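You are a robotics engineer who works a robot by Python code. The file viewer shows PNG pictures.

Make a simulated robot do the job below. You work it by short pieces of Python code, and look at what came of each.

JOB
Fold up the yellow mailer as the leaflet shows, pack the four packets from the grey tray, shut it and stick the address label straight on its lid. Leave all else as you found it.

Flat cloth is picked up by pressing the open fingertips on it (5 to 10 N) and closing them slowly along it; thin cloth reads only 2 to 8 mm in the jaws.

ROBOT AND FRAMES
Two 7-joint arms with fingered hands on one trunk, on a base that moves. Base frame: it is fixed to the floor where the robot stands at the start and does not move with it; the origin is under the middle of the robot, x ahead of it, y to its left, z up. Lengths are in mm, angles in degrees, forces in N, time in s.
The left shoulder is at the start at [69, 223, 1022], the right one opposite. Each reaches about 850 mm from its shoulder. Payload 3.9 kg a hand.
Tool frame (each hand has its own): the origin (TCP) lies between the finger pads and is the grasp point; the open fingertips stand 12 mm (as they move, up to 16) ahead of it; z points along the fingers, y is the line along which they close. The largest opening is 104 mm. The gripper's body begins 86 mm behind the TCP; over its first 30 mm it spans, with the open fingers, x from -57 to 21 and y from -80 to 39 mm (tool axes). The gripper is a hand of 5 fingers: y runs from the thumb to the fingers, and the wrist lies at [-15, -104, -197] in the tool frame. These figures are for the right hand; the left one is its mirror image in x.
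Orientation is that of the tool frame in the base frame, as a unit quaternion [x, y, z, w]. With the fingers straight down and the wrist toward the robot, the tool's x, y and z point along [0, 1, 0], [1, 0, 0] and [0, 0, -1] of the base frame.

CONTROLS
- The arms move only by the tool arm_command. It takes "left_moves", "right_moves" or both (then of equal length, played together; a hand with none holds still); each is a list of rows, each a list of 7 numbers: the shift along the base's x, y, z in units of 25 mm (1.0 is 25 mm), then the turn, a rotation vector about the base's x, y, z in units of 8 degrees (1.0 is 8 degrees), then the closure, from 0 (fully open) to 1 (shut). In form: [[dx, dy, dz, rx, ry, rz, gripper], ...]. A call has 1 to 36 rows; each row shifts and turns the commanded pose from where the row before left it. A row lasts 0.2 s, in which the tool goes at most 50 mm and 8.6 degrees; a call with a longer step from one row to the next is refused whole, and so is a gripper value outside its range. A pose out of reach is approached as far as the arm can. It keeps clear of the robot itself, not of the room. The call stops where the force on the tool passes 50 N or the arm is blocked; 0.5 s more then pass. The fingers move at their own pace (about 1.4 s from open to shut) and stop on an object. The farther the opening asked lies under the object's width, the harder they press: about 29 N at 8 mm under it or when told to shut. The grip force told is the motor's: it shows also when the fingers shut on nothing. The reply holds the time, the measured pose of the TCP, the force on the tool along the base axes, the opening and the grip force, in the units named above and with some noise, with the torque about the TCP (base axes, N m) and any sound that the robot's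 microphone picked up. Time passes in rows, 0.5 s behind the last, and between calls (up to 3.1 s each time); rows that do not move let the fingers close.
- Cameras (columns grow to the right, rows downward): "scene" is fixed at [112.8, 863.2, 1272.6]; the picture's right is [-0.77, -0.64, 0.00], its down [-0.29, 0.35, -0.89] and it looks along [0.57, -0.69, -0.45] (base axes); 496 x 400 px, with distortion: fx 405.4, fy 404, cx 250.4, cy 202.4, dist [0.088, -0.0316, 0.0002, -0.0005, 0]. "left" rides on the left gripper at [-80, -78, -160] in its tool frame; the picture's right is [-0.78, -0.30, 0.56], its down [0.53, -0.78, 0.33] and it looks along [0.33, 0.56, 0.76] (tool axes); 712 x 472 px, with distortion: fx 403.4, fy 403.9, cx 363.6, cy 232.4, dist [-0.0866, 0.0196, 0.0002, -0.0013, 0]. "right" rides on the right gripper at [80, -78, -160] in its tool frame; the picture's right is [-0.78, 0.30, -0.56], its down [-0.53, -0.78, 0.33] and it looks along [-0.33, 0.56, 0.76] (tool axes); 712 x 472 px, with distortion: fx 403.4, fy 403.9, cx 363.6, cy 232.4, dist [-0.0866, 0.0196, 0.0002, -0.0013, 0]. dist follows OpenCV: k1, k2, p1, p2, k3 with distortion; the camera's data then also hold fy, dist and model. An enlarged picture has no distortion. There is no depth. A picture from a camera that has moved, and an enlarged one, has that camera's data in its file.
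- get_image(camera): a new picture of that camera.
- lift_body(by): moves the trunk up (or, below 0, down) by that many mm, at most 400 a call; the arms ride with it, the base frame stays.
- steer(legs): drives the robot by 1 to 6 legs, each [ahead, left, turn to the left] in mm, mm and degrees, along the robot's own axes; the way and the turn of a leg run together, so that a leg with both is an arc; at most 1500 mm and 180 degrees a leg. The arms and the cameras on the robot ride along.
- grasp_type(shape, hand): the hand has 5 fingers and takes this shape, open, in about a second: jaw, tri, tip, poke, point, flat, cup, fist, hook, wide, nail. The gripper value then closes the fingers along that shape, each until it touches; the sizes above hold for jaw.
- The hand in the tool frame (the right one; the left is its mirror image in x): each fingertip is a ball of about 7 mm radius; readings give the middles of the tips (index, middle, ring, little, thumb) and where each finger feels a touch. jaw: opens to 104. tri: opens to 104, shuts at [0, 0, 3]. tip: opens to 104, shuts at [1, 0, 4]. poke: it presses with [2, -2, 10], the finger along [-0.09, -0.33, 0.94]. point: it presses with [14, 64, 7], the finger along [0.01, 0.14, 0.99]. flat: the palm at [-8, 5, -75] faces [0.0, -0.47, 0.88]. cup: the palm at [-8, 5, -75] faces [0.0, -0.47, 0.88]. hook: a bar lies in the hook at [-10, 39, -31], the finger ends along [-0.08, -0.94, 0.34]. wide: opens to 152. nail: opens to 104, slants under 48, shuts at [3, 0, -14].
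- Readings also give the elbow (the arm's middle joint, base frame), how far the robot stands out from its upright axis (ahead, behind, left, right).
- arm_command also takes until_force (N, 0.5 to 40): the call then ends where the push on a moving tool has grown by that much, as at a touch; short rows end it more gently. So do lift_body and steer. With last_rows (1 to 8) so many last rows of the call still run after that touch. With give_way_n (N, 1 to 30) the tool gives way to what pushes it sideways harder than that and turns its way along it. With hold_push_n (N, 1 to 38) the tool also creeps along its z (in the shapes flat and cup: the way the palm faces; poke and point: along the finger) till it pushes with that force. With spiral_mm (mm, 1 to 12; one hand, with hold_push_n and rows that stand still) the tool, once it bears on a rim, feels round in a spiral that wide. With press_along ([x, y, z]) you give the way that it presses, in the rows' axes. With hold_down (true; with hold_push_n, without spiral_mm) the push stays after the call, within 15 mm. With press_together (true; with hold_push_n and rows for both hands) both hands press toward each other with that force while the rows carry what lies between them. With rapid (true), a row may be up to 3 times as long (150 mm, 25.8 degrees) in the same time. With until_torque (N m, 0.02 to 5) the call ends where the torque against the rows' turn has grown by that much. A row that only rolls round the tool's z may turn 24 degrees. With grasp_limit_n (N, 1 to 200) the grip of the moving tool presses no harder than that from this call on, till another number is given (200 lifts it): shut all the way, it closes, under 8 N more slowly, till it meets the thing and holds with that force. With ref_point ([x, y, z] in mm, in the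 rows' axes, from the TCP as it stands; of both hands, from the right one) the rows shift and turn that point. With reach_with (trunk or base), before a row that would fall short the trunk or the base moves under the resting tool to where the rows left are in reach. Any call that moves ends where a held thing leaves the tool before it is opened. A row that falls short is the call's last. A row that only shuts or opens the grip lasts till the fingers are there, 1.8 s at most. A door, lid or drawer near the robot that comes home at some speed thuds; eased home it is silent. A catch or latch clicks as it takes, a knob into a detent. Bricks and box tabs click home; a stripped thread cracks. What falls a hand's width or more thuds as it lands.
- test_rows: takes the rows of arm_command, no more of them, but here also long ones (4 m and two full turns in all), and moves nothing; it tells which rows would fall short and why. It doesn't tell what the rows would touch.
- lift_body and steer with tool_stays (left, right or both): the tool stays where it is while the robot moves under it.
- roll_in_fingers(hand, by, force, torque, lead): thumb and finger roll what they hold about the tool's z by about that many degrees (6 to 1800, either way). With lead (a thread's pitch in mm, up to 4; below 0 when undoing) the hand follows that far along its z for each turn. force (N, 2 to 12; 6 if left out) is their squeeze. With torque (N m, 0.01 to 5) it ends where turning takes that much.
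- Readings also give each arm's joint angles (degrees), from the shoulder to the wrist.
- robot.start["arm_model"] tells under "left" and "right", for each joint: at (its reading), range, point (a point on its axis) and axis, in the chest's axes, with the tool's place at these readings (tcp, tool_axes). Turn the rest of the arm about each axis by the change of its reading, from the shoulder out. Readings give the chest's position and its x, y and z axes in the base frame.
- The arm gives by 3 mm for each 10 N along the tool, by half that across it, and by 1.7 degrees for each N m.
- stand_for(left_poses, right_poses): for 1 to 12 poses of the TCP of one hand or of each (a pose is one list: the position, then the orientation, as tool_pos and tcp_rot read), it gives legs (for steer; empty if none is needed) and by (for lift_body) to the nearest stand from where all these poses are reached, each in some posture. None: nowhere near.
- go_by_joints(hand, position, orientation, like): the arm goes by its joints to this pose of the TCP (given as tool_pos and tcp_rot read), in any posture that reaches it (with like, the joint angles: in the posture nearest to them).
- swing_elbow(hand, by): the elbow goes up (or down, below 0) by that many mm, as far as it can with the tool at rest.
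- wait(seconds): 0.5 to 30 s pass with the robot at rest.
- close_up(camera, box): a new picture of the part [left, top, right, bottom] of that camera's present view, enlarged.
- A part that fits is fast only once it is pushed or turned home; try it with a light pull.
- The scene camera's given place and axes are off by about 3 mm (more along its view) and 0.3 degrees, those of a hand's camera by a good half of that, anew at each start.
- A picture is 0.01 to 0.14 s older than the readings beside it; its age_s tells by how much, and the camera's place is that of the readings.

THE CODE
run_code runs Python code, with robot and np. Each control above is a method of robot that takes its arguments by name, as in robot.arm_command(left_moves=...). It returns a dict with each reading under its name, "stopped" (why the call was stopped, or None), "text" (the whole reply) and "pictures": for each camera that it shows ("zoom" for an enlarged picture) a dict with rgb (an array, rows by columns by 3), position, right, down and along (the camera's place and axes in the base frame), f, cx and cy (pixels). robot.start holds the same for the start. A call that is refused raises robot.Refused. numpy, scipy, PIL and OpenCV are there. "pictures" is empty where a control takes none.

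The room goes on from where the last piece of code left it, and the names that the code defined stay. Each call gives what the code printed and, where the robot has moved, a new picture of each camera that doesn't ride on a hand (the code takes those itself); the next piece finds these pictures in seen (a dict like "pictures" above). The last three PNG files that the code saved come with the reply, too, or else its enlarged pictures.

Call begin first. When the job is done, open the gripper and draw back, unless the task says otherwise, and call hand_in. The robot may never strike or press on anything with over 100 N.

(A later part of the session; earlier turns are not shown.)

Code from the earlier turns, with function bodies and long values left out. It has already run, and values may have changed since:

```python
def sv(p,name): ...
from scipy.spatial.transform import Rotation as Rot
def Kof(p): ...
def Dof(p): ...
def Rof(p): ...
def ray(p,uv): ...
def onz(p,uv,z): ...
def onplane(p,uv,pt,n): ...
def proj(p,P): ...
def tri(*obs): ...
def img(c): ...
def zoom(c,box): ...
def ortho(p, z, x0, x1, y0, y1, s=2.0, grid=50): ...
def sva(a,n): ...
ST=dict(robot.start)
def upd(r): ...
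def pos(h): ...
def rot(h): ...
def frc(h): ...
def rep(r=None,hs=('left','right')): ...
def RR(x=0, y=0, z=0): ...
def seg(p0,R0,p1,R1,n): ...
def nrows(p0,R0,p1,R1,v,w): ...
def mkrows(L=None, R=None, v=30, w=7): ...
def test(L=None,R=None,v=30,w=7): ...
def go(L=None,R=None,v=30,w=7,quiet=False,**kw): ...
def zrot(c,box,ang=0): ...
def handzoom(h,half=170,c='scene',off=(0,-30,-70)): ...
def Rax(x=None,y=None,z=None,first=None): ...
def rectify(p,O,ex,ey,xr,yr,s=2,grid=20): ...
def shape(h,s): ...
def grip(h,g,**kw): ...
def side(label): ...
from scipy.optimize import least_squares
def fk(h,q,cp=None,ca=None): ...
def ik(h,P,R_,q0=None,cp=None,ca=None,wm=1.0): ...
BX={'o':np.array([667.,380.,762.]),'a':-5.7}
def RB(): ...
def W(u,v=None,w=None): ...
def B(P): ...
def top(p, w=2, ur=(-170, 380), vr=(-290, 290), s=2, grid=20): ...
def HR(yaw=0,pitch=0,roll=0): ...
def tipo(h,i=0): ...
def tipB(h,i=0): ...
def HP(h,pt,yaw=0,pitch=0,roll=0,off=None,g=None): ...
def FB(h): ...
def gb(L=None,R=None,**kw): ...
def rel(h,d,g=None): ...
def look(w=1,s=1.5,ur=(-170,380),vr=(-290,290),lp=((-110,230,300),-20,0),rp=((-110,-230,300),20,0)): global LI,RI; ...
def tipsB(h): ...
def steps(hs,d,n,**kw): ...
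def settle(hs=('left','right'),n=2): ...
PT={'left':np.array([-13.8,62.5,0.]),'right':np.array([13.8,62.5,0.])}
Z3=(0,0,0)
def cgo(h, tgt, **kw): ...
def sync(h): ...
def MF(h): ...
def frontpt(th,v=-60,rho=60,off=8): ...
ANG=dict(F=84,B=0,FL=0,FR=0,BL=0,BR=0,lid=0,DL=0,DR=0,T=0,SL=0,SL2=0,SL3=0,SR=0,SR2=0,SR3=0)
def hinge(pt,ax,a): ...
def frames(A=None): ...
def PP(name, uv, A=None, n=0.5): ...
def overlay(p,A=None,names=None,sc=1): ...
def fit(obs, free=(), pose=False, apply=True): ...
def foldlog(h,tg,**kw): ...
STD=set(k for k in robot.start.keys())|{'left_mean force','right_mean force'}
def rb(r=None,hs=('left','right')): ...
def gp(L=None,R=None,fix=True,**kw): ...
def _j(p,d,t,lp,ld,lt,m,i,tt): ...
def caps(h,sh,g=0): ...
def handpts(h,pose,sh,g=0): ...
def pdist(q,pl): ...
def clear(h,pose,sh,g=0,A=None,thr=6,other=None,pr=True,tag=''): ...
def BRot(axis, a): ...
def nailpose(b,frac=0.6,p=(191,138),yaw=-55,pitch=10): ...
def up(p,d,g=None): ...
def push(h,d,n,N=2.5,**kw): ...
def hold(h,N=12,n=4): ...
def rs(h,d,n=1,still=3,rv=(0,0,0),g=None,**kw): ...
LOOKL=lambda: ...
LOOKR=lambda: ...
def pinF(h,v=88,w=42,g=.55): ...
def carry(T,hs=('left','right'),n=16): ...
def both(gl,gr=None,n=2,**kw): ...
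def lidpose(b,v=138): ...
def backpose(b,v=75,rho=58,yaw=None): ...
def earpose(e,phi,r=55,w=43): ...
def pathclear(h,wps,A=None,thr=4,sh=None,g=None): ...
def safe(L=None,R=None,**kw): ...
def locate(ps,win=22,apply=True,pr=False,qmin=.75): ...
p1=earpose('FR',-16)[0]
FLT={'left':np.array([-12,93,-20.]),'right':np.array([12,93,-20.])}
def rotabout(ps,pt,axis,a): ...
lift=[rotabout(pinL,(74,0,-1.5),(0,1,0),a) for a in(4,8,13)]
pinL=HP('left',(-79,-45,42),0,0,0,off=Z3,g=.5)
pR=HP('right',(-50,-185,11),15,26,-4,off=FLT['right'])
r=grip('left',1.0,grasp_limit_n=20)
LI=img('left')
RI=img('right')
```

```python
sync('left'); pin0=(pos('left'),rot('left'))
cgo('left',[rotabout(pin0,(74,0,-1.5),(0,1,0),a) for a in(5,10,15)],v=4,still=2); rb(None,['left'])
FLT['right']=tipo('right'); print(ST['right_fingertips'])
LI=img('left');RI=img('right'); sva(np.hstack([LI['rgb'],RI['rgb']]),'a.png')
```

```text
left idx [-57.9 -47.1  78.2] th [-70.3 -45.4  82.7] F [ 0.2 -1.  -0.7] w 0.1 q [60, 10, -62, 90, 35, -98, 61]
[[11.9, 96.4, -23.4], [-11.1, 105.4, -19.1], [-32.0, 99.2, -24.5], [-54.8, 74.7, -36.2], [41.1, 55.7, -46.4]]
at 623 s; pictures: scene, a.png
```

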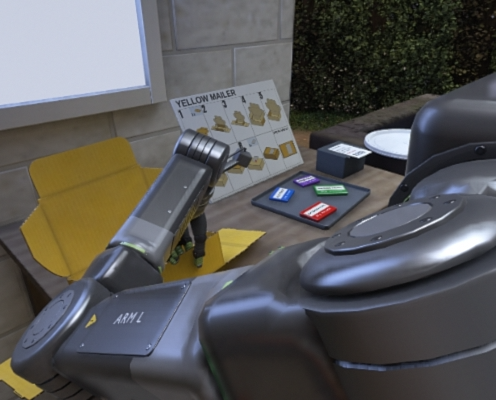

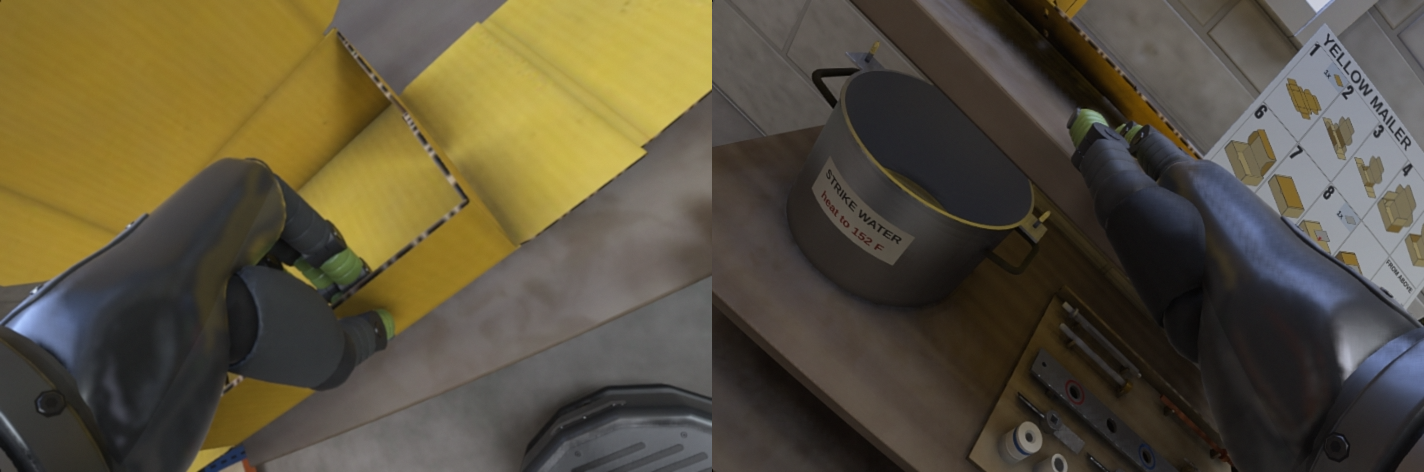

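```python
def fit6(obs,free=()):
    def un(x): return Rot.from_rotvec(x[3:6],degrees=True),x[:3],{k:x[6+i] for i,k in enumerate(free)}
    def f(x):
        R_,t,A=un(x); e=[]
        for p,k,uv,px in obs:
            P=W(R_.apply(PP(k,uv,A,.8))+t); oo,d=ray(p,px); e+=list(np.cross(P-oo,d))
        return np.array(e)
    s=least_squares(f,np.r_[np.zeros(6),[ANG[k] for k in free]]); print(s.x,np.linalg.norm(f(s.x).reshape(-1,3),axis=1)); return un(s.x)
R_,t,A=fit6([(LI,'F',(-145,-113),(467,201)),(LI,'B',(144.5,-113),(337,31)),(LI,'SR',(-75,-187),(646,151)),(LI,'base',(-74,-116),(519,246)),(LI,'SR',(75,-187),(478,22))])
for k,uv in(('SR',(-75,-187)),('SR',(75,-187)),('SR3',(-68,-262)),('base',(-74,-116)),('base',(74,-116)),('base',(74,116)),('base',(-74,116))): print(k,uv,R_.apply(PP(k,uv))+t)
```

```text
[-6.9  5.5 18.6 -1.7 16.6  5.5] [0.6 0.8 0.4 1.4 0.8]
SR (-75, -187) [ -59.8 -187.3   43.3]
SR (75, -187) [  83.3 -173.8    0.4]
SR3 (-68, -262) [ -45.7 -261.3   42.4]
base (-74, -116) [ -65.9 -116.6   42. ]
base (74, -116) [  75.3 -103.2   -0.4]
base (74, 116) [ 52.4 127.6  -3.8]
base (-74, 116) [-88.8 114.3  38.6]
at 623 s; pictures: none, as the robot has not moved
```

```python
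pR=HP('right',(-40,-180,13),15,24,0,off=FLT['right'])
sync('right'); cgo('right',[up(pR,(-60,-15,0))],v=8); print(tipsB('right')[:,2])
foldlog('right',pR,v=6)
cgo('left',[rotabout(pin0,(74,0,-1.5),(0,1,0),a) for a in(10,5,0)],v=4,still=3); rb(None); print(MF('left'),MF('right'))
LI=img('left');RI=img('right'); sva(np.hstack([overlay(LI,{'SR':20}),overlay(RI,{'SR':20})]),'a.png')
```

```text
[13.9 13.7 16.1 16.9 18.2]
[ -39.2 -180.4   13.3] F [0.4 0.  0.2] other [-0.2 -0.2  0.1] touch []  []
  left idx [-72.5 -47.1  43.1] th [-86.6 -43.7  43.8] F [ 0.1 -1.   3.8] w 0.1 q [53, 14, -70, 101, 16, -92, 70]
  right idx [ -39.5 -180.7   12.8] th [ -92.  -164.6   17.1] F [-0.3 -0.6 -2.6] w 96.0 q [-8, 21, -13, 112, 10, -34, 8]
[0.4 0.  2.8] [-0.1 -0.5 -1.7]
at 631 s; pictures: scene, a.png
```

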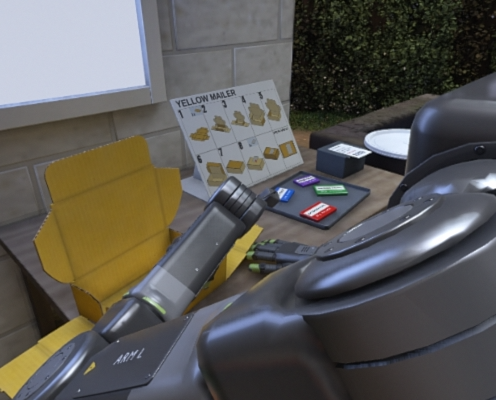

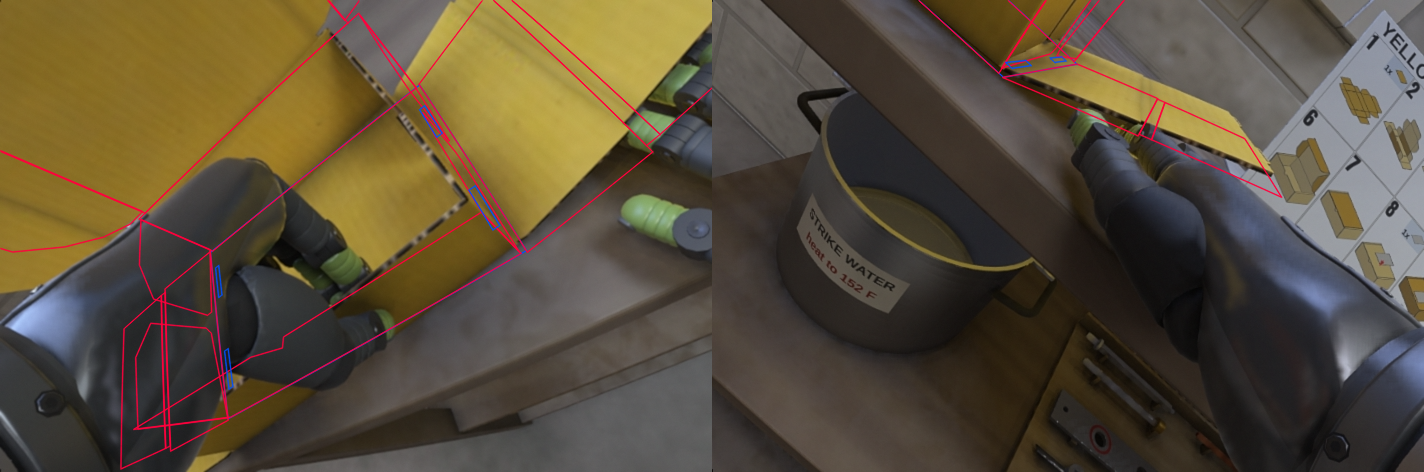

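```python
def sidept(al,s,u=0,rho=60,off=9,v0=116):
    t=np.radians(al); return (u,s*(v0+rho*np.cos(t)+off*np.sin(t)),0.5+rho*np.sin(t)-off*np.cos(t))
for al in(30,42,52,62):
    foldlog('right',HP('right',sidept(al,-1,-40,62,v0=113),np.interp(al,[20,60],[15,35]),24,0,off=FLT['right']),v=5)
LI=img('left');RI=img('right'); sva(np.hstack([overlay(LI,{'SR':60}),overlay(RI,{'SR':60})]),'a.png')
```

```text
[ -39.9 -173.1   24.5] F [-0.2 -1.7 -1.2] other [0.2 1.8 1.7] touch [0]  []
[ -40.3 -168.    36.2] F [ 0.1 -0.8 -1.9] other [0.2 1.2 2.4] touch [0]  []
[ -41.4 -161.3   44.4] F [ 0.3 -1.1 -1.8] other [-0.3  0.9  2.5] touch [0]  []
[ -40.9 -153.9   49. ] F [ 0.3 -0.9 -1.1] other [-0.1  1.4  1.2] touch [0]  []
at 637 s; pictures: scene, a.png
```

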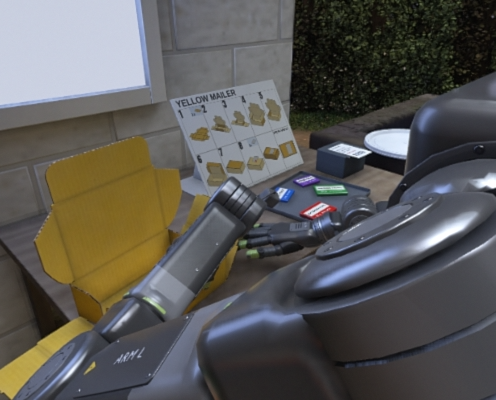

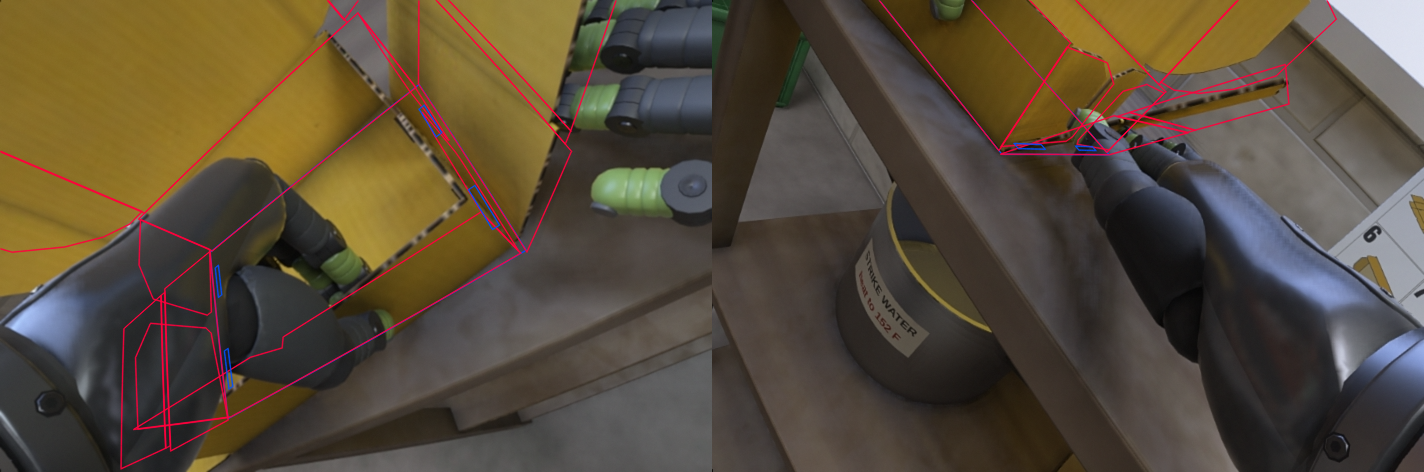

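```python
cgo('right',[HP('right',(-45,-185,28),30,24,0,off=FLT['right']),HP('right',(-45,-200,20),25,24,0,off=FLT['right']),HP('right',(-125,-215,22),20,24,0,off=FLT['right'])],v=8)
grip('left',.5); gb(L=rel('left',(0,0,100)),v=15)
gp(R=[rel('right',(-20,-30,100)),HP('right',(-70,-270,210),45,0,off=Z3)])
gp(L=HP('left',(-80,170,220),-45,0,off=Z3))
BX['o']=W(-10,6,0); BX['a']+=5.5
LI=img('left');RI=img('right'); locate([LI,RI]); locate([LI,RI],win=8); ANG['SR']=27; print(BX); sva(np.hstack([overlay(LI),overlay(RI)]),'a.png')
```

```text
left idx [-43.8 -51.9 141.2] th [-110.7  -45.5  141.4] F [-0.   0.4 -0.2] w 50.7 q [62, 12, -64, 106, 25, -104, 68]
  right idx [ -10.2 -192.7  233.3] th [ -59.4 -200.7  256.4] F [ 0.1 -0.6 -0.5] w 0.0 q [51, 50, -28, 108, 75, -85, -5]
  left idx [-60.5 142.1 215.3] th [-103.3  193.9  216.1] F [ 0.2 -0.2 -0.3] w 50.7 q [60, 52, -41, 111, 77, -80, 2]
shift [ 2.2 -0.1] -0.93 n 4 res 1.8
shift [-0.1  0.1] 0.0 n 4 res 1.5
{'o': array([636.5, 507.7, 762. ]), 'a': np.float64(0.9239943290786232)}
at 653 s; pictures: scene, a.png
```

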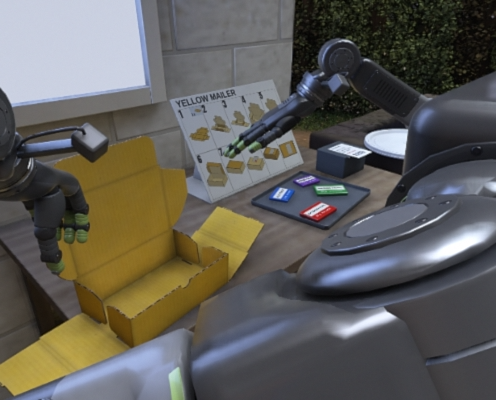

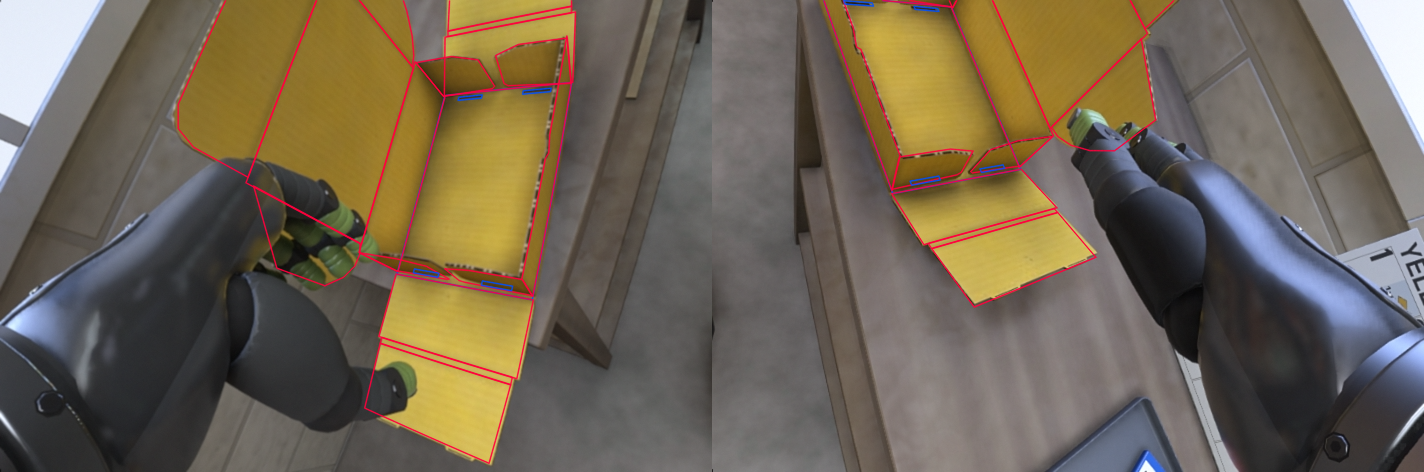

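```python
r=upd(robot.steer(legs=[[60,0,3]])); r=upd(robot.lift_body(by=-30)); print(ST['chest position'],ST['robot x, y, heading'])
shape('right','point'); grip('left',0)
LI=img('left');RI=img('right'); locate([LI,RI],win=10)
holdL=HP('left',(-6,15,11),-80,0,off=Z3,g=0)
def sidepose(h,al):
    s=1 if h=='left' else -1; c='SL' if s==1 else 'SR'
    rho=np.interp(al,[25,60],[110,58]); return HP(h,sidept(al,s,-8,rho),-s*np.interp(al,[25,90],[65,80]),np.interp(al,[25,90],[33,35]),0,off=PT[h]),{c:al}
for al in(18,27,40,60,80,93):
    ps,A=sidepose('right',al); A['SR']=max(al,27); clear('right',ps,'point',0,A,other=('left',holdL,'jaw',0),tag=str(al),thr=8); q=ik('right',ps[0],ps[1]); print('   ',q[0],round(q[1],1))
```

```text
[147.8, 501.4, 1120.3] [153.5, 500.4, -0.2]
shift [0.4 0.9] 0.43 n 4 res 0.9
18 right point | SR3:idx0 5o
    [ 18.2  43.5 -11.7  80.  113.7 -65.9 -83.1] 0.0
27 right point | SR3:idx1 -8i
    [ 19.9  47.6 -17.1  82.8 118.1 -61.9 -82.1] 0.0
40 right point | SR2:idx2 6o, SR3:idx0 -2o
    [ 23.5  47.5 -21.9  83.9 118.8 -61.2 -81.1] 0.0
60 right point | SR:idx2 1o, SR2:idx2 4o, SR3:idx1 5o
    [ 26.   40.8 -21.2  82.1 113.1 -66.  -80.2] 0.0
80 right point | SR:idx2 1o, SR2:idx2 7o
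    [ 29.3  36.7 -20.3  79.6 110.4 -71.9 -79.8] 0.0
93 right point | FR:idx2 2o, SR:idx2 1o
    [ 33.7  39.1 -28.9  78.3 116.2 -69.1 -82.1] 0.0
at 663 s; pictures: scene
```

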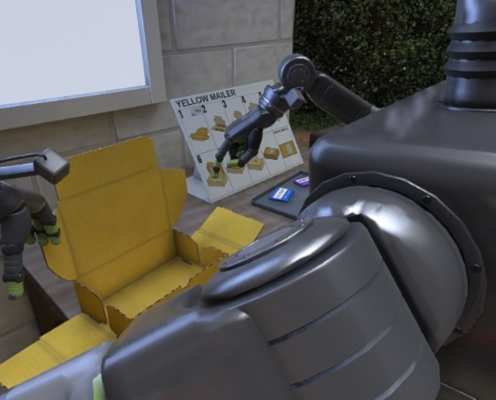

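```python
_clear0=clear
def clear(h,pose,sh,g=0,A=None,thr=6,other=None,pr=True,tag=''):
    out=_clear0(h,pose,sh,g,A,thr,other,False)
    P,r,N=caps(h,sh,g); Pw=pose[0]+pose[1].apply(P)
    for nm,lo,hi in(('tray',(510,-180,760),(770,106,783)),('leaflet',(800,-275,760),(1030,170,830)),('leaflet2',(850,-275,760),(1030,170,1060)),('disp',(620,-345,760),(770,-220,830))):
        if nm=='tray' and globals().get('NOTRAY'): continue
        d=np.linalg.norm(np.maximum(0,np.maximum(np.array(lo)-Pw,Pw-np.array(hi))),axis=1)-r; i=d.argmin()
        if d[i]<max(thr,8): out.append(f'{nm}:{N[i]} {d[i]:.0f}')
    if pr: print(tag,h,sh,'|',', '.join(out))
    return out
def sidepose(h,al):
    s=1 if h=='left' else -1; c='SL' if s==1 else 'SR'
    rho=np.interp(al,[20,60],[118,58]); return HP(h,sidept(al,s,-8,rho),-s*np.interp(al,[25,90],[65,80]),np.interp(al,[25,90],[28,33]),0,off=PT[h]),{c:al}
safe(L=[up(holdL,(-20,0,140)),up(holdL,(0,0,70)),up(holdL,12)])
r=gb(L=rel('left',(0,0,-20)),v=3,until_force=3); hold('left',14)
p1=sidepose('right',16)[0]
safe(R=[up(p1,(-20,-65,100)),up(p1,(-20,-60,8)),p1])
for al in(27,40,55,70,82,90,95): foldlog('right',sidepose('right',al)[0],v=6)
LI=img('left');RI=img('right'); A={'SR':91}; sva(np.hstack([overlay(LI,A),overlay(RI,A)]),'a.png')
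```

```text
CLEAR? left (0, 1, 12, ['DL:ring2 -3i'])
  CLEAR? left (0, 2, 12, ['DL:lit2 -1i'])
Traceback (most recent call last):
  File "code69", line 15, in <module>
    safe(L=[up(holdL,(-20,0,140)),up(holdL,(0,0,70)),up(holdL,12)])
    ~~~~^^^^^^^^^^^^^^^^^^^^^^^^^^^^^^^^^^^^^^^^^^^^^^^^^^^^^^^^^^^
  File "code55", line 16, in safe
    if not ok: raise RuntimeError('path not clear')
               ^^^^^^^^^^^^^^^^^^^^^^^^^^^^^^^^^^^^
RuntimeError: path not clear
at 663 s; pictures: none, as the robot has not moved
```

```python
clear('left',(pos('left'),rot('left')),'jaw',0,thr=15); print(B(pos('left')))
gp(L=rel('left',(-50,0,0)))
safe(L=[up(holdL,(-45,0,150)),up(holdL,(0,0,90)),up(holdL,12)])
r=gb(L=rel('left',(0,0,-20)),v=3,until_force=3); hold('left',14)
p1=sidepose('right',16)[0]
safe(R=[up(p1,(-20,-65,100)),up(p1,(-20,-60,8)),p1])
for al in(27,40,55,70,82,90,95): foldlog('right',sidepose('right',al)[0],v=6)
LI=img('left');RI=img('right'); A={'SR':91}; sva(np.hstack([overlay(LI,A),overlay(RI,A)]),'a.png')
```

```text
left jaw | DL:ring2 1o
[ -5.2 189.4 188.8]
  left idx [-21.  142.9 185. ] th [-95.5 233.8 187.3] F [-0.7  0.5  0. ] w 94.2 q [54, 56, -32, 124, 76, -82, 8]
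  left idx [ -2.2 -43.2  19.6] th [-15.1  73.5  22.3] F [ 0.3 -0.3  0.8] w 94.2 q [53, 25, -53, 92, 70, -71, -29]
  > left_touch: [-, [10.1, 61.8, 12.2], -, -, -]
  > stopped in row 6 (left hand): the force on the tool changed by as much as was asked; the commanded pose now lies on the row's line, as far along as the tool got
  left idx [ -2.4 -43.6   9.8] th [-15.3  73.1  11.9] F [-0.5  0.3  1.9] w 94.6 q [52, 25, -54, 91, 69, -70, -30]
  > left_still pressing with: 14
  > left_touch: [-, [7.4, 61.9, 10.9], -, -, [-0.8, -59.5, 9.3]]
  left idx [ -2.  -43.5   8.8] th [-15.2  73.6   7.8] F [-2.1  2.9 11.5] w 93.8 q [51, 25, -53, 91, 69, -69, -32]
  > left_still pressing with: 14
  > left_touch: [-, [7.3, 61.4, 11.0], -, -, [-4.1, -61.0, 8.9]]
  right idx [  -8.2 -233.1   24.2] th [ -29.7 -268.7   33.3] F [ 0.2  0.9 -0.8] w 0.0 q [19, 43, -9, 82, 106, -69, -77]
[  -9.6 -218.4   41.3] F [-0.2 -0.1  0. ] other [-2.1  4.1 13.6] touch []  []
[ -10.3 -190.6   50.9] F [ 0.4 -0.3 -0.4] other [-2.2  2.9 13.7] touch [0]  []
[  -8.8 -163.5   49.8] F [ 0.6 -1.2 -1. ] other [-2.6  3.6 14.3] touch [0]  []
[  -7.6 -145.5   53. ] F [-0.5 -2.   0.1] other [-1.9  2.9 13.6] touch [0]  []
[  -7.5 -134.4   57.6] F [ 0.1 -1.9 -1. ] other [-2.7  3.6 14.4] touch [0]  []
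[  -9.  -126.1   59.6] F [ 0.2 -2.1 -0.6] other [-2.6  3.8 14.6] touch [0]  []
[  -7.7 -126.7   60. ] F [ 0.  -5.7  2.3] other [-2.   3.3 13.3] touch [0]  []
at 700 s; pictures: scene, a.png
```

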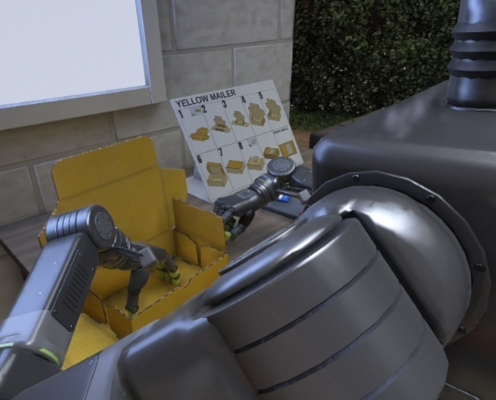

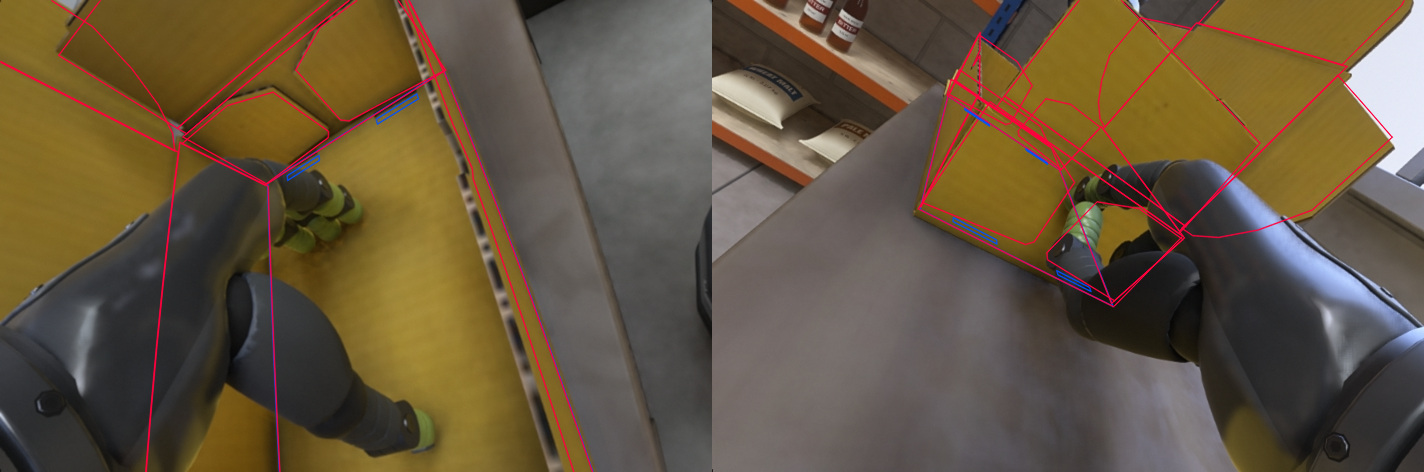

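```python
z=zoom('left',[150,0,460,200]); M=RB().as_matrix()
sva(rectify(z,W(0,-112,0),-M[:,0],-M[:,2],(-100,100),(-110,15),4.5,10),'a.png')
for al in(80,65,55,48): foldlog('right',sidepose('right',al)[0],v=8)
safe(R=rel('right',(-20,-70,20))) if False else gp(R=rel('right',(-20,-75,10)))
LI=img('left');RI=img('right'); A={'SR':58}; sva(np.hstack([overlay(LI,A),overlay(RI,A)]),'b.png')
```

```text
[  -8.6 -135.6   58.7] F [ 0.1 -0.7  0.3] other [-1.2  2.6 13.6] touch [0]  []
[  -8.5 -151.1   51. ] F [0.2 0.  0.1] other [-0.8  1.3 13.2] touch []  []
[  -7.1 -163.1   50.4] F [ 0.1 -0.1  0.2] other [ 0.3  0.1 13.4] touch []  []
[  -8.5 -176.7   51.5] F [-0.1 -0.1  0.2] other [ 1.3 -1.  13. ] touch []  []
  > left_still pressing with: 14
  > left_touch: [-, [8.3, 62.5, 12.5], -, -, [-3.8, -60.9, 7.7]]
  right idx [ -29.1 -251.    62.5] th [ -47.8 -289.3   68.2] F [0.2 0.4 0.9] w 0.0 q [20, 46, -6, 82, 112, -77, -79]
at 714 s; pictures: scene, a.png, b.png
```

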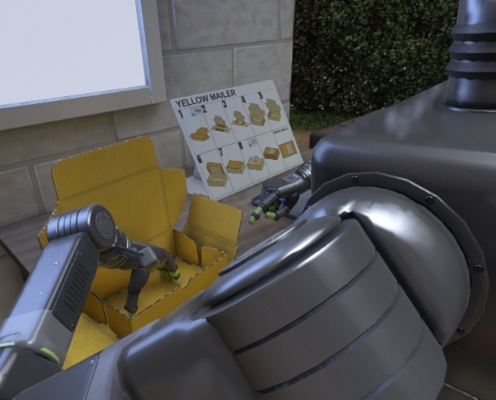

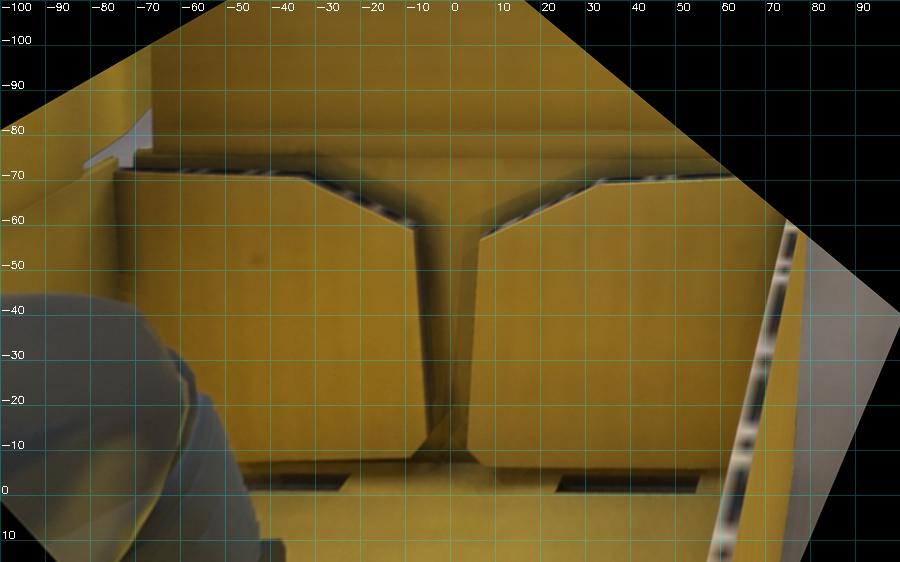

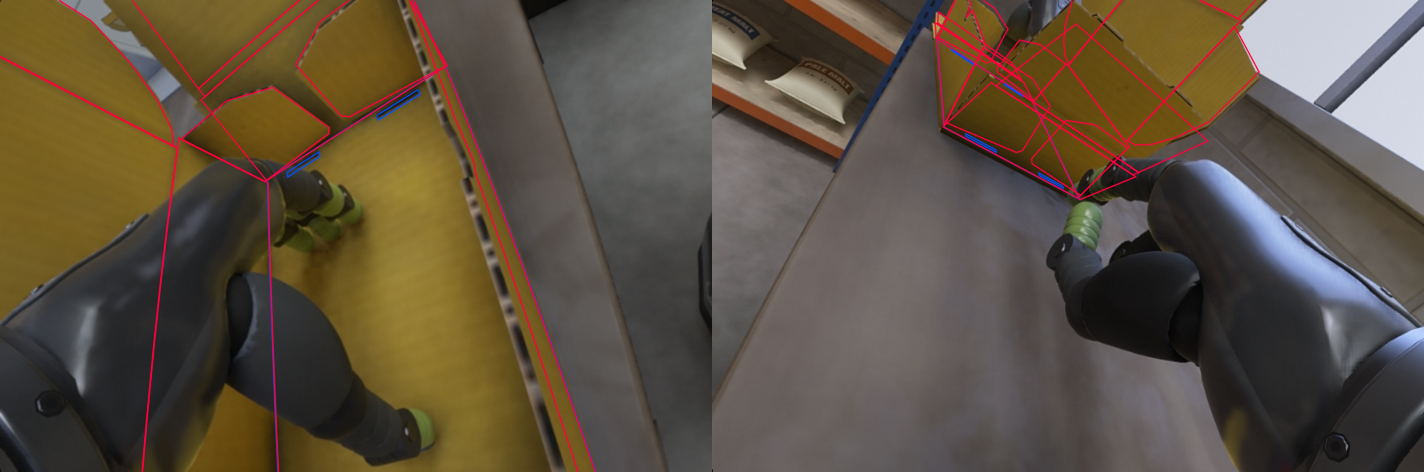

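```python
ANG.update(SR=66,F=86)
def rollpose(h,al,be,u=-8,r=50,sq=0):
    s=1 if h=='left' else -1; c='SL' if s==1 else 'SR'
    def FT(al,be):
        A={c:al,c+'2':be/2,c+'3':be/2}; f=PP(c+'3',(u,s*(193.5+r)),A,-8.3)
        t=np.array([u,s*125.,np.interp(be,[45,90,180],[56,46,25])]); return f,t,A
    f,t,A=FT(al,be)
    if be<45 or al<90: f0,t0,_=FT(90,45); t=f+(t0-f0)
    d=f-t; L=np.linalg.norm(d); pitch=np.degrees(np.arctan2(d[2],-s*d[1])); g=float(np.clip((59-L/2)/52,0,1))
    return HP(h,(f+t)/2,-s*90,pitch,0,off=(0,0,3),g=g),A,pitch
holdL=HP('left',(-8,52,11),-80,0,off=Z3,g=.45)
clear('left',holdL,'jaw',.45,thr=10)
for al,be in[(55,0),(66,0),(80,0),(90,0),(90,25),(90,45),(90,70),(90,90),(90,115),(90,135),(90,160),(90,180)]:
    ps,A,pt=rollpose('right',al,be); A['SR']=max(al,66); o=clear('right',ps,'jaw',ps[2],A,other=('left',holdL,'jaw',.45),pr=False,thr=5); q=ik('right',ps[0],ps[1]); print(al,be,'pitch',round(pt),'g',round(ps[2],2),o,q[0],round(q[1],1),clear('left',holdL,'jaw',.45,A,pr=False,thr=8)[1:-1])
```

```text
left jaw | base:mid2 -1i, FL:th0 6i, table:mid2 0
55 0 pitch 57 g 0.41 [] [ 39.5  33.  -20.7  54.2 132.1 -96.4 -95.5] 0.0 ['FL:th0 6i']
66 0 pitch 57 g 0.41 ['SR3:mid1 -3o'] [ 37.1  29.5 -13.8  60.  126.2 -95.4 -90. ] 0.0 ['FL:th0 6i']
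80 0 pitch 57 g 0.41 ['SR3:mid2 -0o'] [ 35.5  26.5 -11.5  65.7 122.9 -92.5 -86. ] 0.0 ['FL:th0 6i']
90 0 pitch 57 g 0.41 ['SR3:mid2 -0o'] [ 34.9  25.2 -12.5  68.6 122.1 -89.6 -84.6] 0.0 ['FL:th0 6i']
90 25 pitch 57 g 0.41 ['SR3:mid2 -1o'] [ 34.5  23.6 -13.9  70.5 121.2 -86.8 -84.1] 0.0 ['FL:th0 6i']
90 45 pitch 57 g 0.41 ['FR:th2 4o', 'SR:th2 1o', 'SR3:mid2 -1o'] [ 34.3  22.7 -16.   70.6 121.1 -84.7 -85.3] 0.0 ['FL:th0 6i']
90 70 pitch 42 g 0.4 ['FR:th2 4o', 'SR:th2 1o', 'SR3:mid2 -1o'] [ 37.   26.2 -22.1  78.3 110.7 -79.9 -76.8] 0.0 ['FL:th0 6i']
90 90 pitch 31 g 0.42 ['FR:th2 4o', 'SR:th2 1o', 'SR3:mid2 -0o'] [ 41.   29.4 -29.7  82.5 104.4 -76.5 -70.3] 0.0 ['FL:th0 6i']
90 115 pitch 19 g 0.49 ['FR:th2 4o', 'SR:th2 1o', 'SR3:mid2 -0o'] [ 44.2  28.8 -33.6  85.7  92.6 -78.5 -61.9] 0.0 ['FL:th0 6i']
90 135 pitch 9 g 0.58 ['FR:th2 4o', 'SR:th2 1o', 'SR3:mid2 0o'] [ 46.6  27.6 -36.4  87.2  83.9 -81.8 -56.5] 0.0 ['FL:th0 6i']
90 160 pitch -1 g 0.74 ['FR:th2 4o', 'SR:th2 1o', 'SR3:mid2 -0o'] [ 48.7  25.3 -38.9  88.   74.2 -87.3 -51.7] 0.0 ['FL:th0 6i']
90 180 pitch -8 g 0.9 ['FR:idx2 3i', 'BR:mid2 4i', 'SR:th2 1o', 'SR3:mid2 -1o'] [ 49.5  23.5 -39.8  88.1  68.  -91.6 -49.8] 0.0 ['FL:th0 6i']
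at 714 s; pictures: none, as the robot has not moved
```

```python
gb(L=rel('left',(0,0,15)),v=8); grip('left',.45)
gp(L=up(holdL,12,.45),v=12)
r=gb(L=rel('left',(0,0,-20)),v=3,until_force=3); hold('left',14)
gp(R=rel('right',(0,-30,40))); shape('right','jaw'); grip('right',.41)
LI=img('left');RI=img('right'); locate([LI],win=8,qmin=.7,apply=False)
p1=rollpose('right',54,0)[0]
safe(R=[up(p1,(0,-25,10),.41),p1])
for al,be in[(66,0),(80,0),(90,0),(90,25),(90,45),(90,70),(90,90)]: foldlog('right',rollpose('right',al,be)[0],v=6)
LI=img('left');RI=img('right'); A=rollpose('right',90,90)[1]; sva(overlay(LI,A),'a.png'); sva(overlay(RI,A),'b.png')
```

```text
left idx [ -2.5 -44.   14.1] th [-16.2  73.6  14.4] F [0.4 0.2 1.4] w 95.2 q [52, 25, -53, 92, 69, -71, -30]
  left idx [-6.3 17.8 19.1] th [-14.1  87.5  20. ] F [-0.8  0.4 -0.3] w 56.9 q [51, 30, -51, 95, 72, -72, -32]
  > left_touch: [-, -, -, -, [-3.8, -40.8, 11.8]]
  > stopped in row 6 (left hand): the force on the tool changed by as much as was asked; the commanded pose now lies on the row's line, as far along as the tool got
  left idx [-8.3 14.4  7.6] th [-14.5  88.1   8. ] F [0.  0.2 0.3] w 57.1 q [50, 30, -51, 94, 72, -70, -33]
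  > left_still pressing with: 14
  > left_touch: [[-10.2, 36.8, 12.2], [6.2, 35.3, 11.6], -, -, [-4.4, -41.5, 10.8]]
  left idx [-7.2 16.3  9.2] th [-13.7  87.6   8.4] F [-2.5  1.7 13.9] w 57.1 q [50, 30, -51, 94, 72, -70, -34]
  > left_still pressing with: 14
  > left_touch: [-, [8.4, 35.3, 12.3], -, -, [-3.3, -40.9, 11.9]]
  right idx [ -31.6 -283.8  101.8] th [ -50.4 -322.1  107.5] F [-0.1  0.   0.2] w 0.0 q [22, 50, -4, 81, 114, -81, -77]
shift [ 2.8 -3.4] -2.01 n 2 res 0.4
  > left_still pressing with: 14
  > left_touch: [-, [8.0, 34.1, 12.5], -, -, [-4.7, -41.4, 11.1]]
  right idx [ -12.7 -197.7   98.3] th [  -7.3 -240.5   33.3] F [-0.2 -0.6  0.1] w 61.0 q [38, 29, -11, 53, 123, -101, -93]
[ -14.1 -175.6  113.1] F [ 0.3  0.2 -0. ] other [-1.1  0.4 14.3] touch []  []
[ -13.6 -145.8  124. ] F [-0.1 -0.1 -0.3] other [-0.9  0.  13.7] touch [0]  []
[ -12.9 -123.8  127.9] F [ 0.2 -0.4  0.3] other [-1.   0.1 13.4] touch [0]  []
[ -14.  -101.7  128. ] F [ 0.  -1.8  0.3] other [-0.7 -0.  13.5] touch [0]  []
[-13.1 -84.9 119.2] F [-0.1 -2.2  1. ] other [-0.7  0.5 13.4] touch [1]  []
[-15.1 -69.1 102.6] F [ 0.1 -0.9  1.4] other [-0.8  0.4 14.1] touch [1]  []
[-13.3 -63.7  84.8] F [-0.3 -2.1  2. ] other [-0.3  0.7 13.5] touch [1, 4]  []
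at 744 s; pictures: scene, a.png, b.png
```

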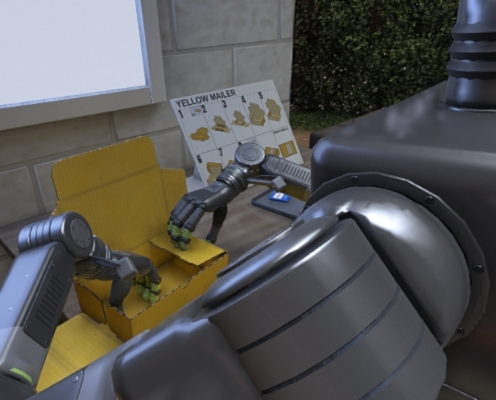

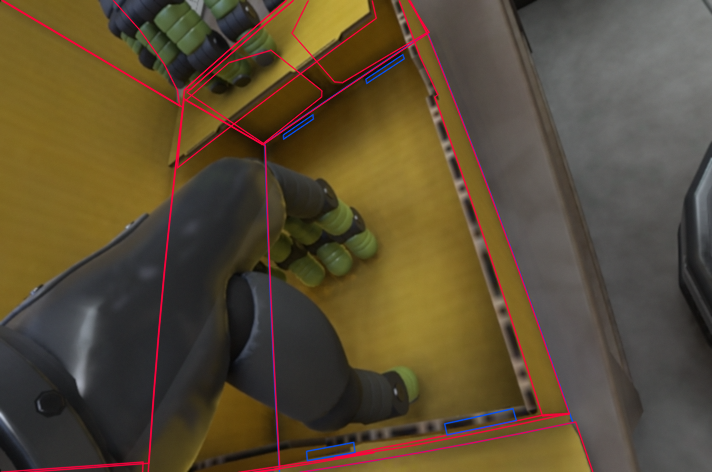

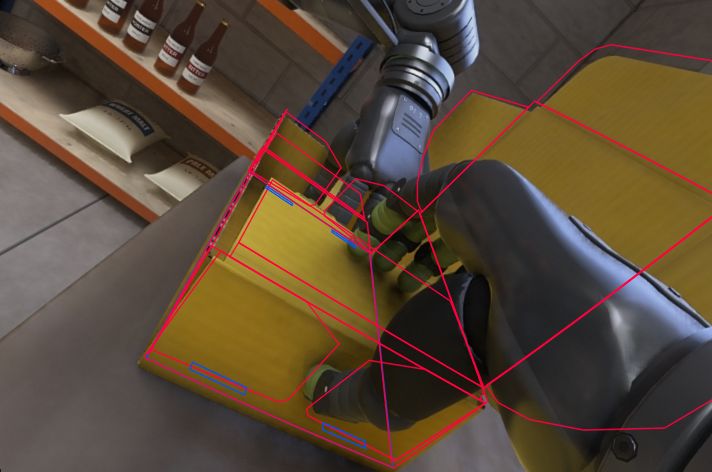

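```python
def extra(r): return [l for l in r['text'].split('\n') if l.split(':')[0] not in STD and 'touch' not in l.split(':')[0] and 'allow' not in l and 'still pressing' not in l and l.strip()]
def foldlog(h,tg,**kw):
    ST.pop(h+'_touch',None)
    r=cgo(h,tg,still=3,**kw); o='right' if h=='left' else 'left'
    print(tipB(h),'th',tipB(h,4),'F',MF(h),'o',MF(o),'t',[i for i,t in enumerate(ST.get(h+'_touch') or []) if t is not None],'w',ST[h+'_gripper_width'],'gf',ST[h+'_gripper_force'],extra(r))
    return r
for al,be in[(90,105),(90,120),(90,135),(90,150),(90,162)]: foldlog('right',rollpose('right',al,be)[0],v=4,grasp_limit_n=25)
LI=img('left');RI=img('right'); A=rollpose('right',90,162)[1]; sv(zoom('left',[150,0,460,200]),'a.png'); sv(RI,'b.png')
```

```text
[-13.3 -60.2  71.2] th [  -7.  -125.9   43.8] F [-0.  -0.   1.7] o [-0.5 -0.2 14. ] t [1] w 57.5 gf 0.2 []
[-13.7 -64.7  59.7] th [  -8.4 -125.2   42.8] F [ 0.2 -2.6  3.1] o [-0.4 -0.1 13.8] t [0, 2, 4] w 48.5 gf 0.6 []
[-13.  -69.   46.5] th [  -7.  -125.7   37.9] F [-0.5 -1.8  2.9] o [-0.8 -0.1 13.8] t [0, 1, 2, 4] w 41.0 gf 1.5 []
[-13.5 -81.9  35.2] th [  -7.4 -124.5   34.6] F [ 0.2 -2.5  2.6] o [-0.8 -0.6 14.1] t [0, 4] w 32.1 gf 2.3 []
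[-13.5 -89.   29.5] th [  -7.8 -125.    31.6] F [-0.  -3.8  3.7] o [-0.2 -0.3 14.7] t [0, 4] w 26.6 gf 3.4 []
at 753 s; pictures: scene, a.png, b.png
```

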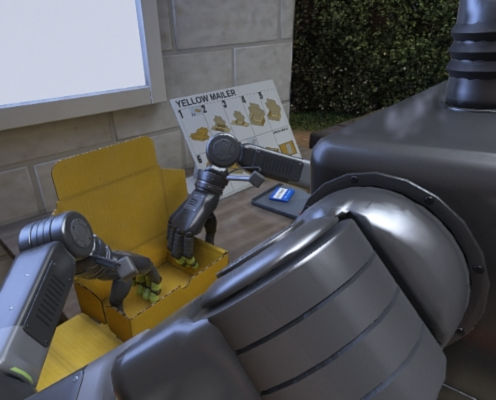

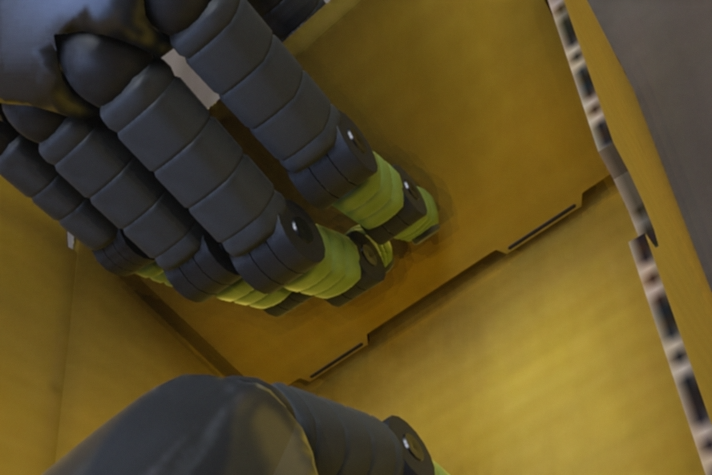

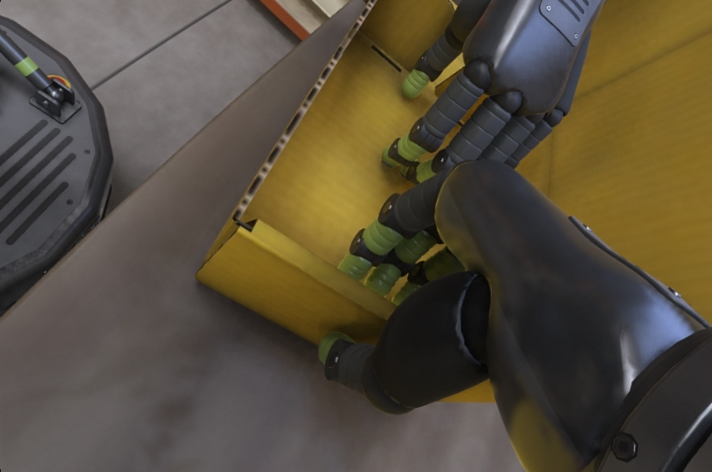

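```python
for al,be in[(90,171),(90,180)]: foldlog('right',rollpose('right',al,be)[0],v=3)
sv(zoom('left',[150,0,460,200]),'a.png')
ps=rollpose('right',90,180)[0]; r=foldlog('right',(ps[0],ps[1],1.0),v=3); r=settle(['right'],4); print(r['text'])
sv(zoom('left',[150,0,460,200]),'b.png'); sv(img('right'),'c.png')
```

```text
[-14.6 -90.2  27.8] th [  -9.5 -124.2   31.4] F [ 0.9 -0.3  5.3] o [ 0.  -0.6 14. ] t [0, 1, 2, 4] w 21.5 gf 12.4 []
[-16.  -93.   27.7] th [  -8.8 -124.4   32.8] F [-0.7  4.7 10.3] o [ 0.7 -1.3 13.6] t [0, 1, 2, 4] w 19.4 gf 25.2 []
[-15.2 -93.6  26.9] th [  -8.  -125.1   32. ] F [-0.4  4.8  9.8] o [ 1.1 -1.6 13.2] t [0, 1, 2, 4] w 19.4 gf 25.1 []
time: 758.0
left_tool_pos: [628.3, 560.6, 775.3]
left_tcp_rot: [0.995, 0.099, 0.002, 0.001]
left_contact_force: [2.2, -0.7, 13.6]
left_mean force: [0.28, -1.95, 13.62]
left_still pressing with: 14
left_torque: [0.3, 0.07, 0.04]
left_gripper_width: 56.2
left_gripper_force: 0.1
left_shape: jaw
left_fingertips: [[-6.3, 35.1, 3.9], [11.1, 34.9, 3.9], [27.0, 36.0, -0.1], [42.8, 37.7, -12.1], [-0.8, -35.8, 3.0]]
left_touch: [-, [8.9, 34.0, 11.7], -, -, [-4.0, -39.6, 12.3]]
left_joint angles: [50.4, 29.7, -51.3, 93.5, 72.0, -70.4, -33.6]
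left_elbow: [404.5, 871.5, 919.8]
right_tool_pos: [631.3, 400.1, 794.0]
right_tcp_rot: [-0.013, 0.998, -0.062, 0.003]
right_contact_force: [-0.5, 4.2, 9.5]
right_mean force: [0.22, 5.31, 10.06]
right_torque: [0.38, 0.07, 0.08]
right_gripper_width: 18.2
right_gripper_force: 24.5
right_shape: jaw
right_fingertips: [[6.9, 15.3, 3.2], [-10.7, 16.8, 3.3], [-26.8, 15.6, -0.7], [-42.5, 13.4, -11.9], [-0.2, -16.6, 2.1]]
right_touch: [[6.5, 11.6, 4.7], [-14.0, 13.3, 9.5], [-27.2, 10.9, 1.1], -, [-0.1, -10.9, 1.5]]
right_joint angles: [53.3, 27.2, -46.1, 89.0, 73.8, -86.6, -47.7]
right_elbow: [416.1, 138.7, 928.1]
right joints allow a turn about the tool's z of: [120.0, -140.0]
trunk travel left (down, up): [-235.0, 156.0]
robot x, y, heading: [153.5, 500.4, -0.2]
stands out: [549.0, 401.0, 452.0, 440.0]
chest position: [146.9, 501.6, 1120.6]
chest axes: [[0.9962, -0.0034, -0.0876], [0.0034, 1.0, -0.0004], [0.0876, 0.0001, 0.9962]]
at 758 s; pictures: scene, a.png, b.png, c.png
```

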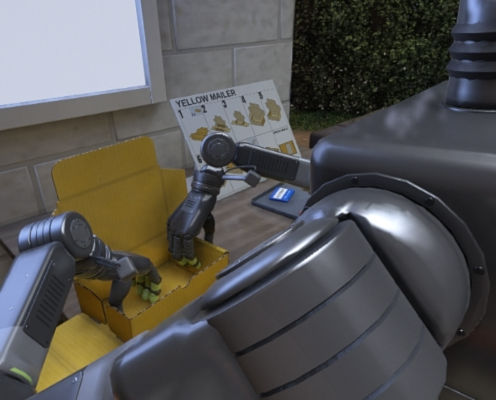

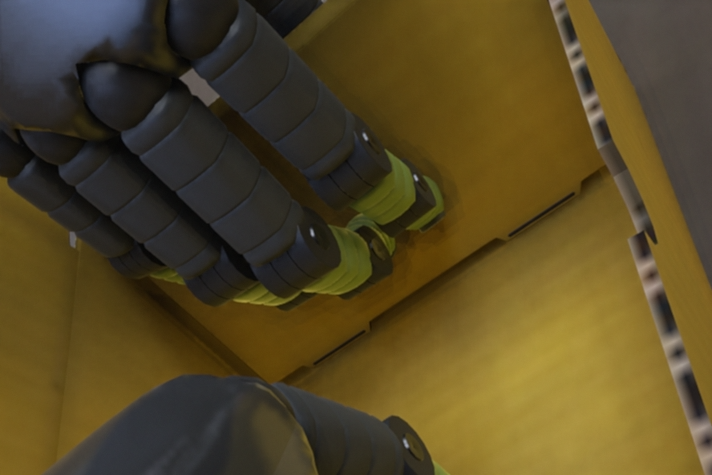

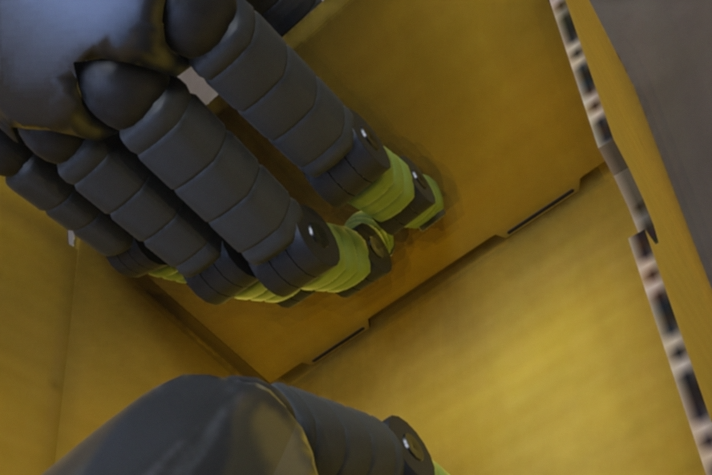

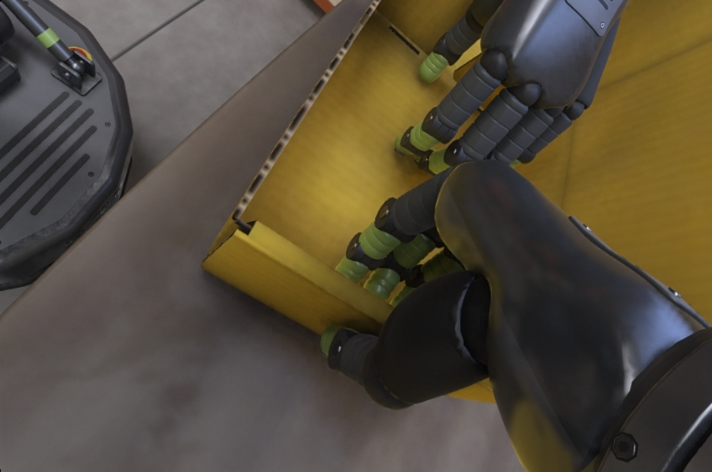

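```python
r=rs('right',(0,1.5,3),2,grasp_limit_n=200); print(ST['right_gripper_width'],ST['right_gripper_force'])
r=rs('right',(0,0,2),2); print(ST['right_gripper_width'],ST['right_gripper_force'])
sv(zoom('left',[150,0,460,200]),'a.png')
```

```text
r idx [-12.7 -96.6  26.8] th [  -7.8 -124.1   32.7] F [-0.2  0.2  4.4] o [-0.1 -1.4 14.4] [[4.5, 10.0, 4.3], [-11.0, 9.4, 5.8], [-27.6, 8.4, -0.1], None, [0.0, -9.4, 1.1]]  ['left_still pressing with: 14']
17.4 28.9
r idx [ -13.5 -104.4   27.3] th [  -7.9 -122.    32.9] F [ 0.  -3.6  0.5] o [ 0.   1.5 12.1] [[4.4, 6.5, 3.0], [-10.8, 5.1, 1.8], None, None, [-0.2, -4.7, 1.2]]  ['left_still pressing with: 14']
12.8 28.8
at 761 s; pictures: scene, a.png
```

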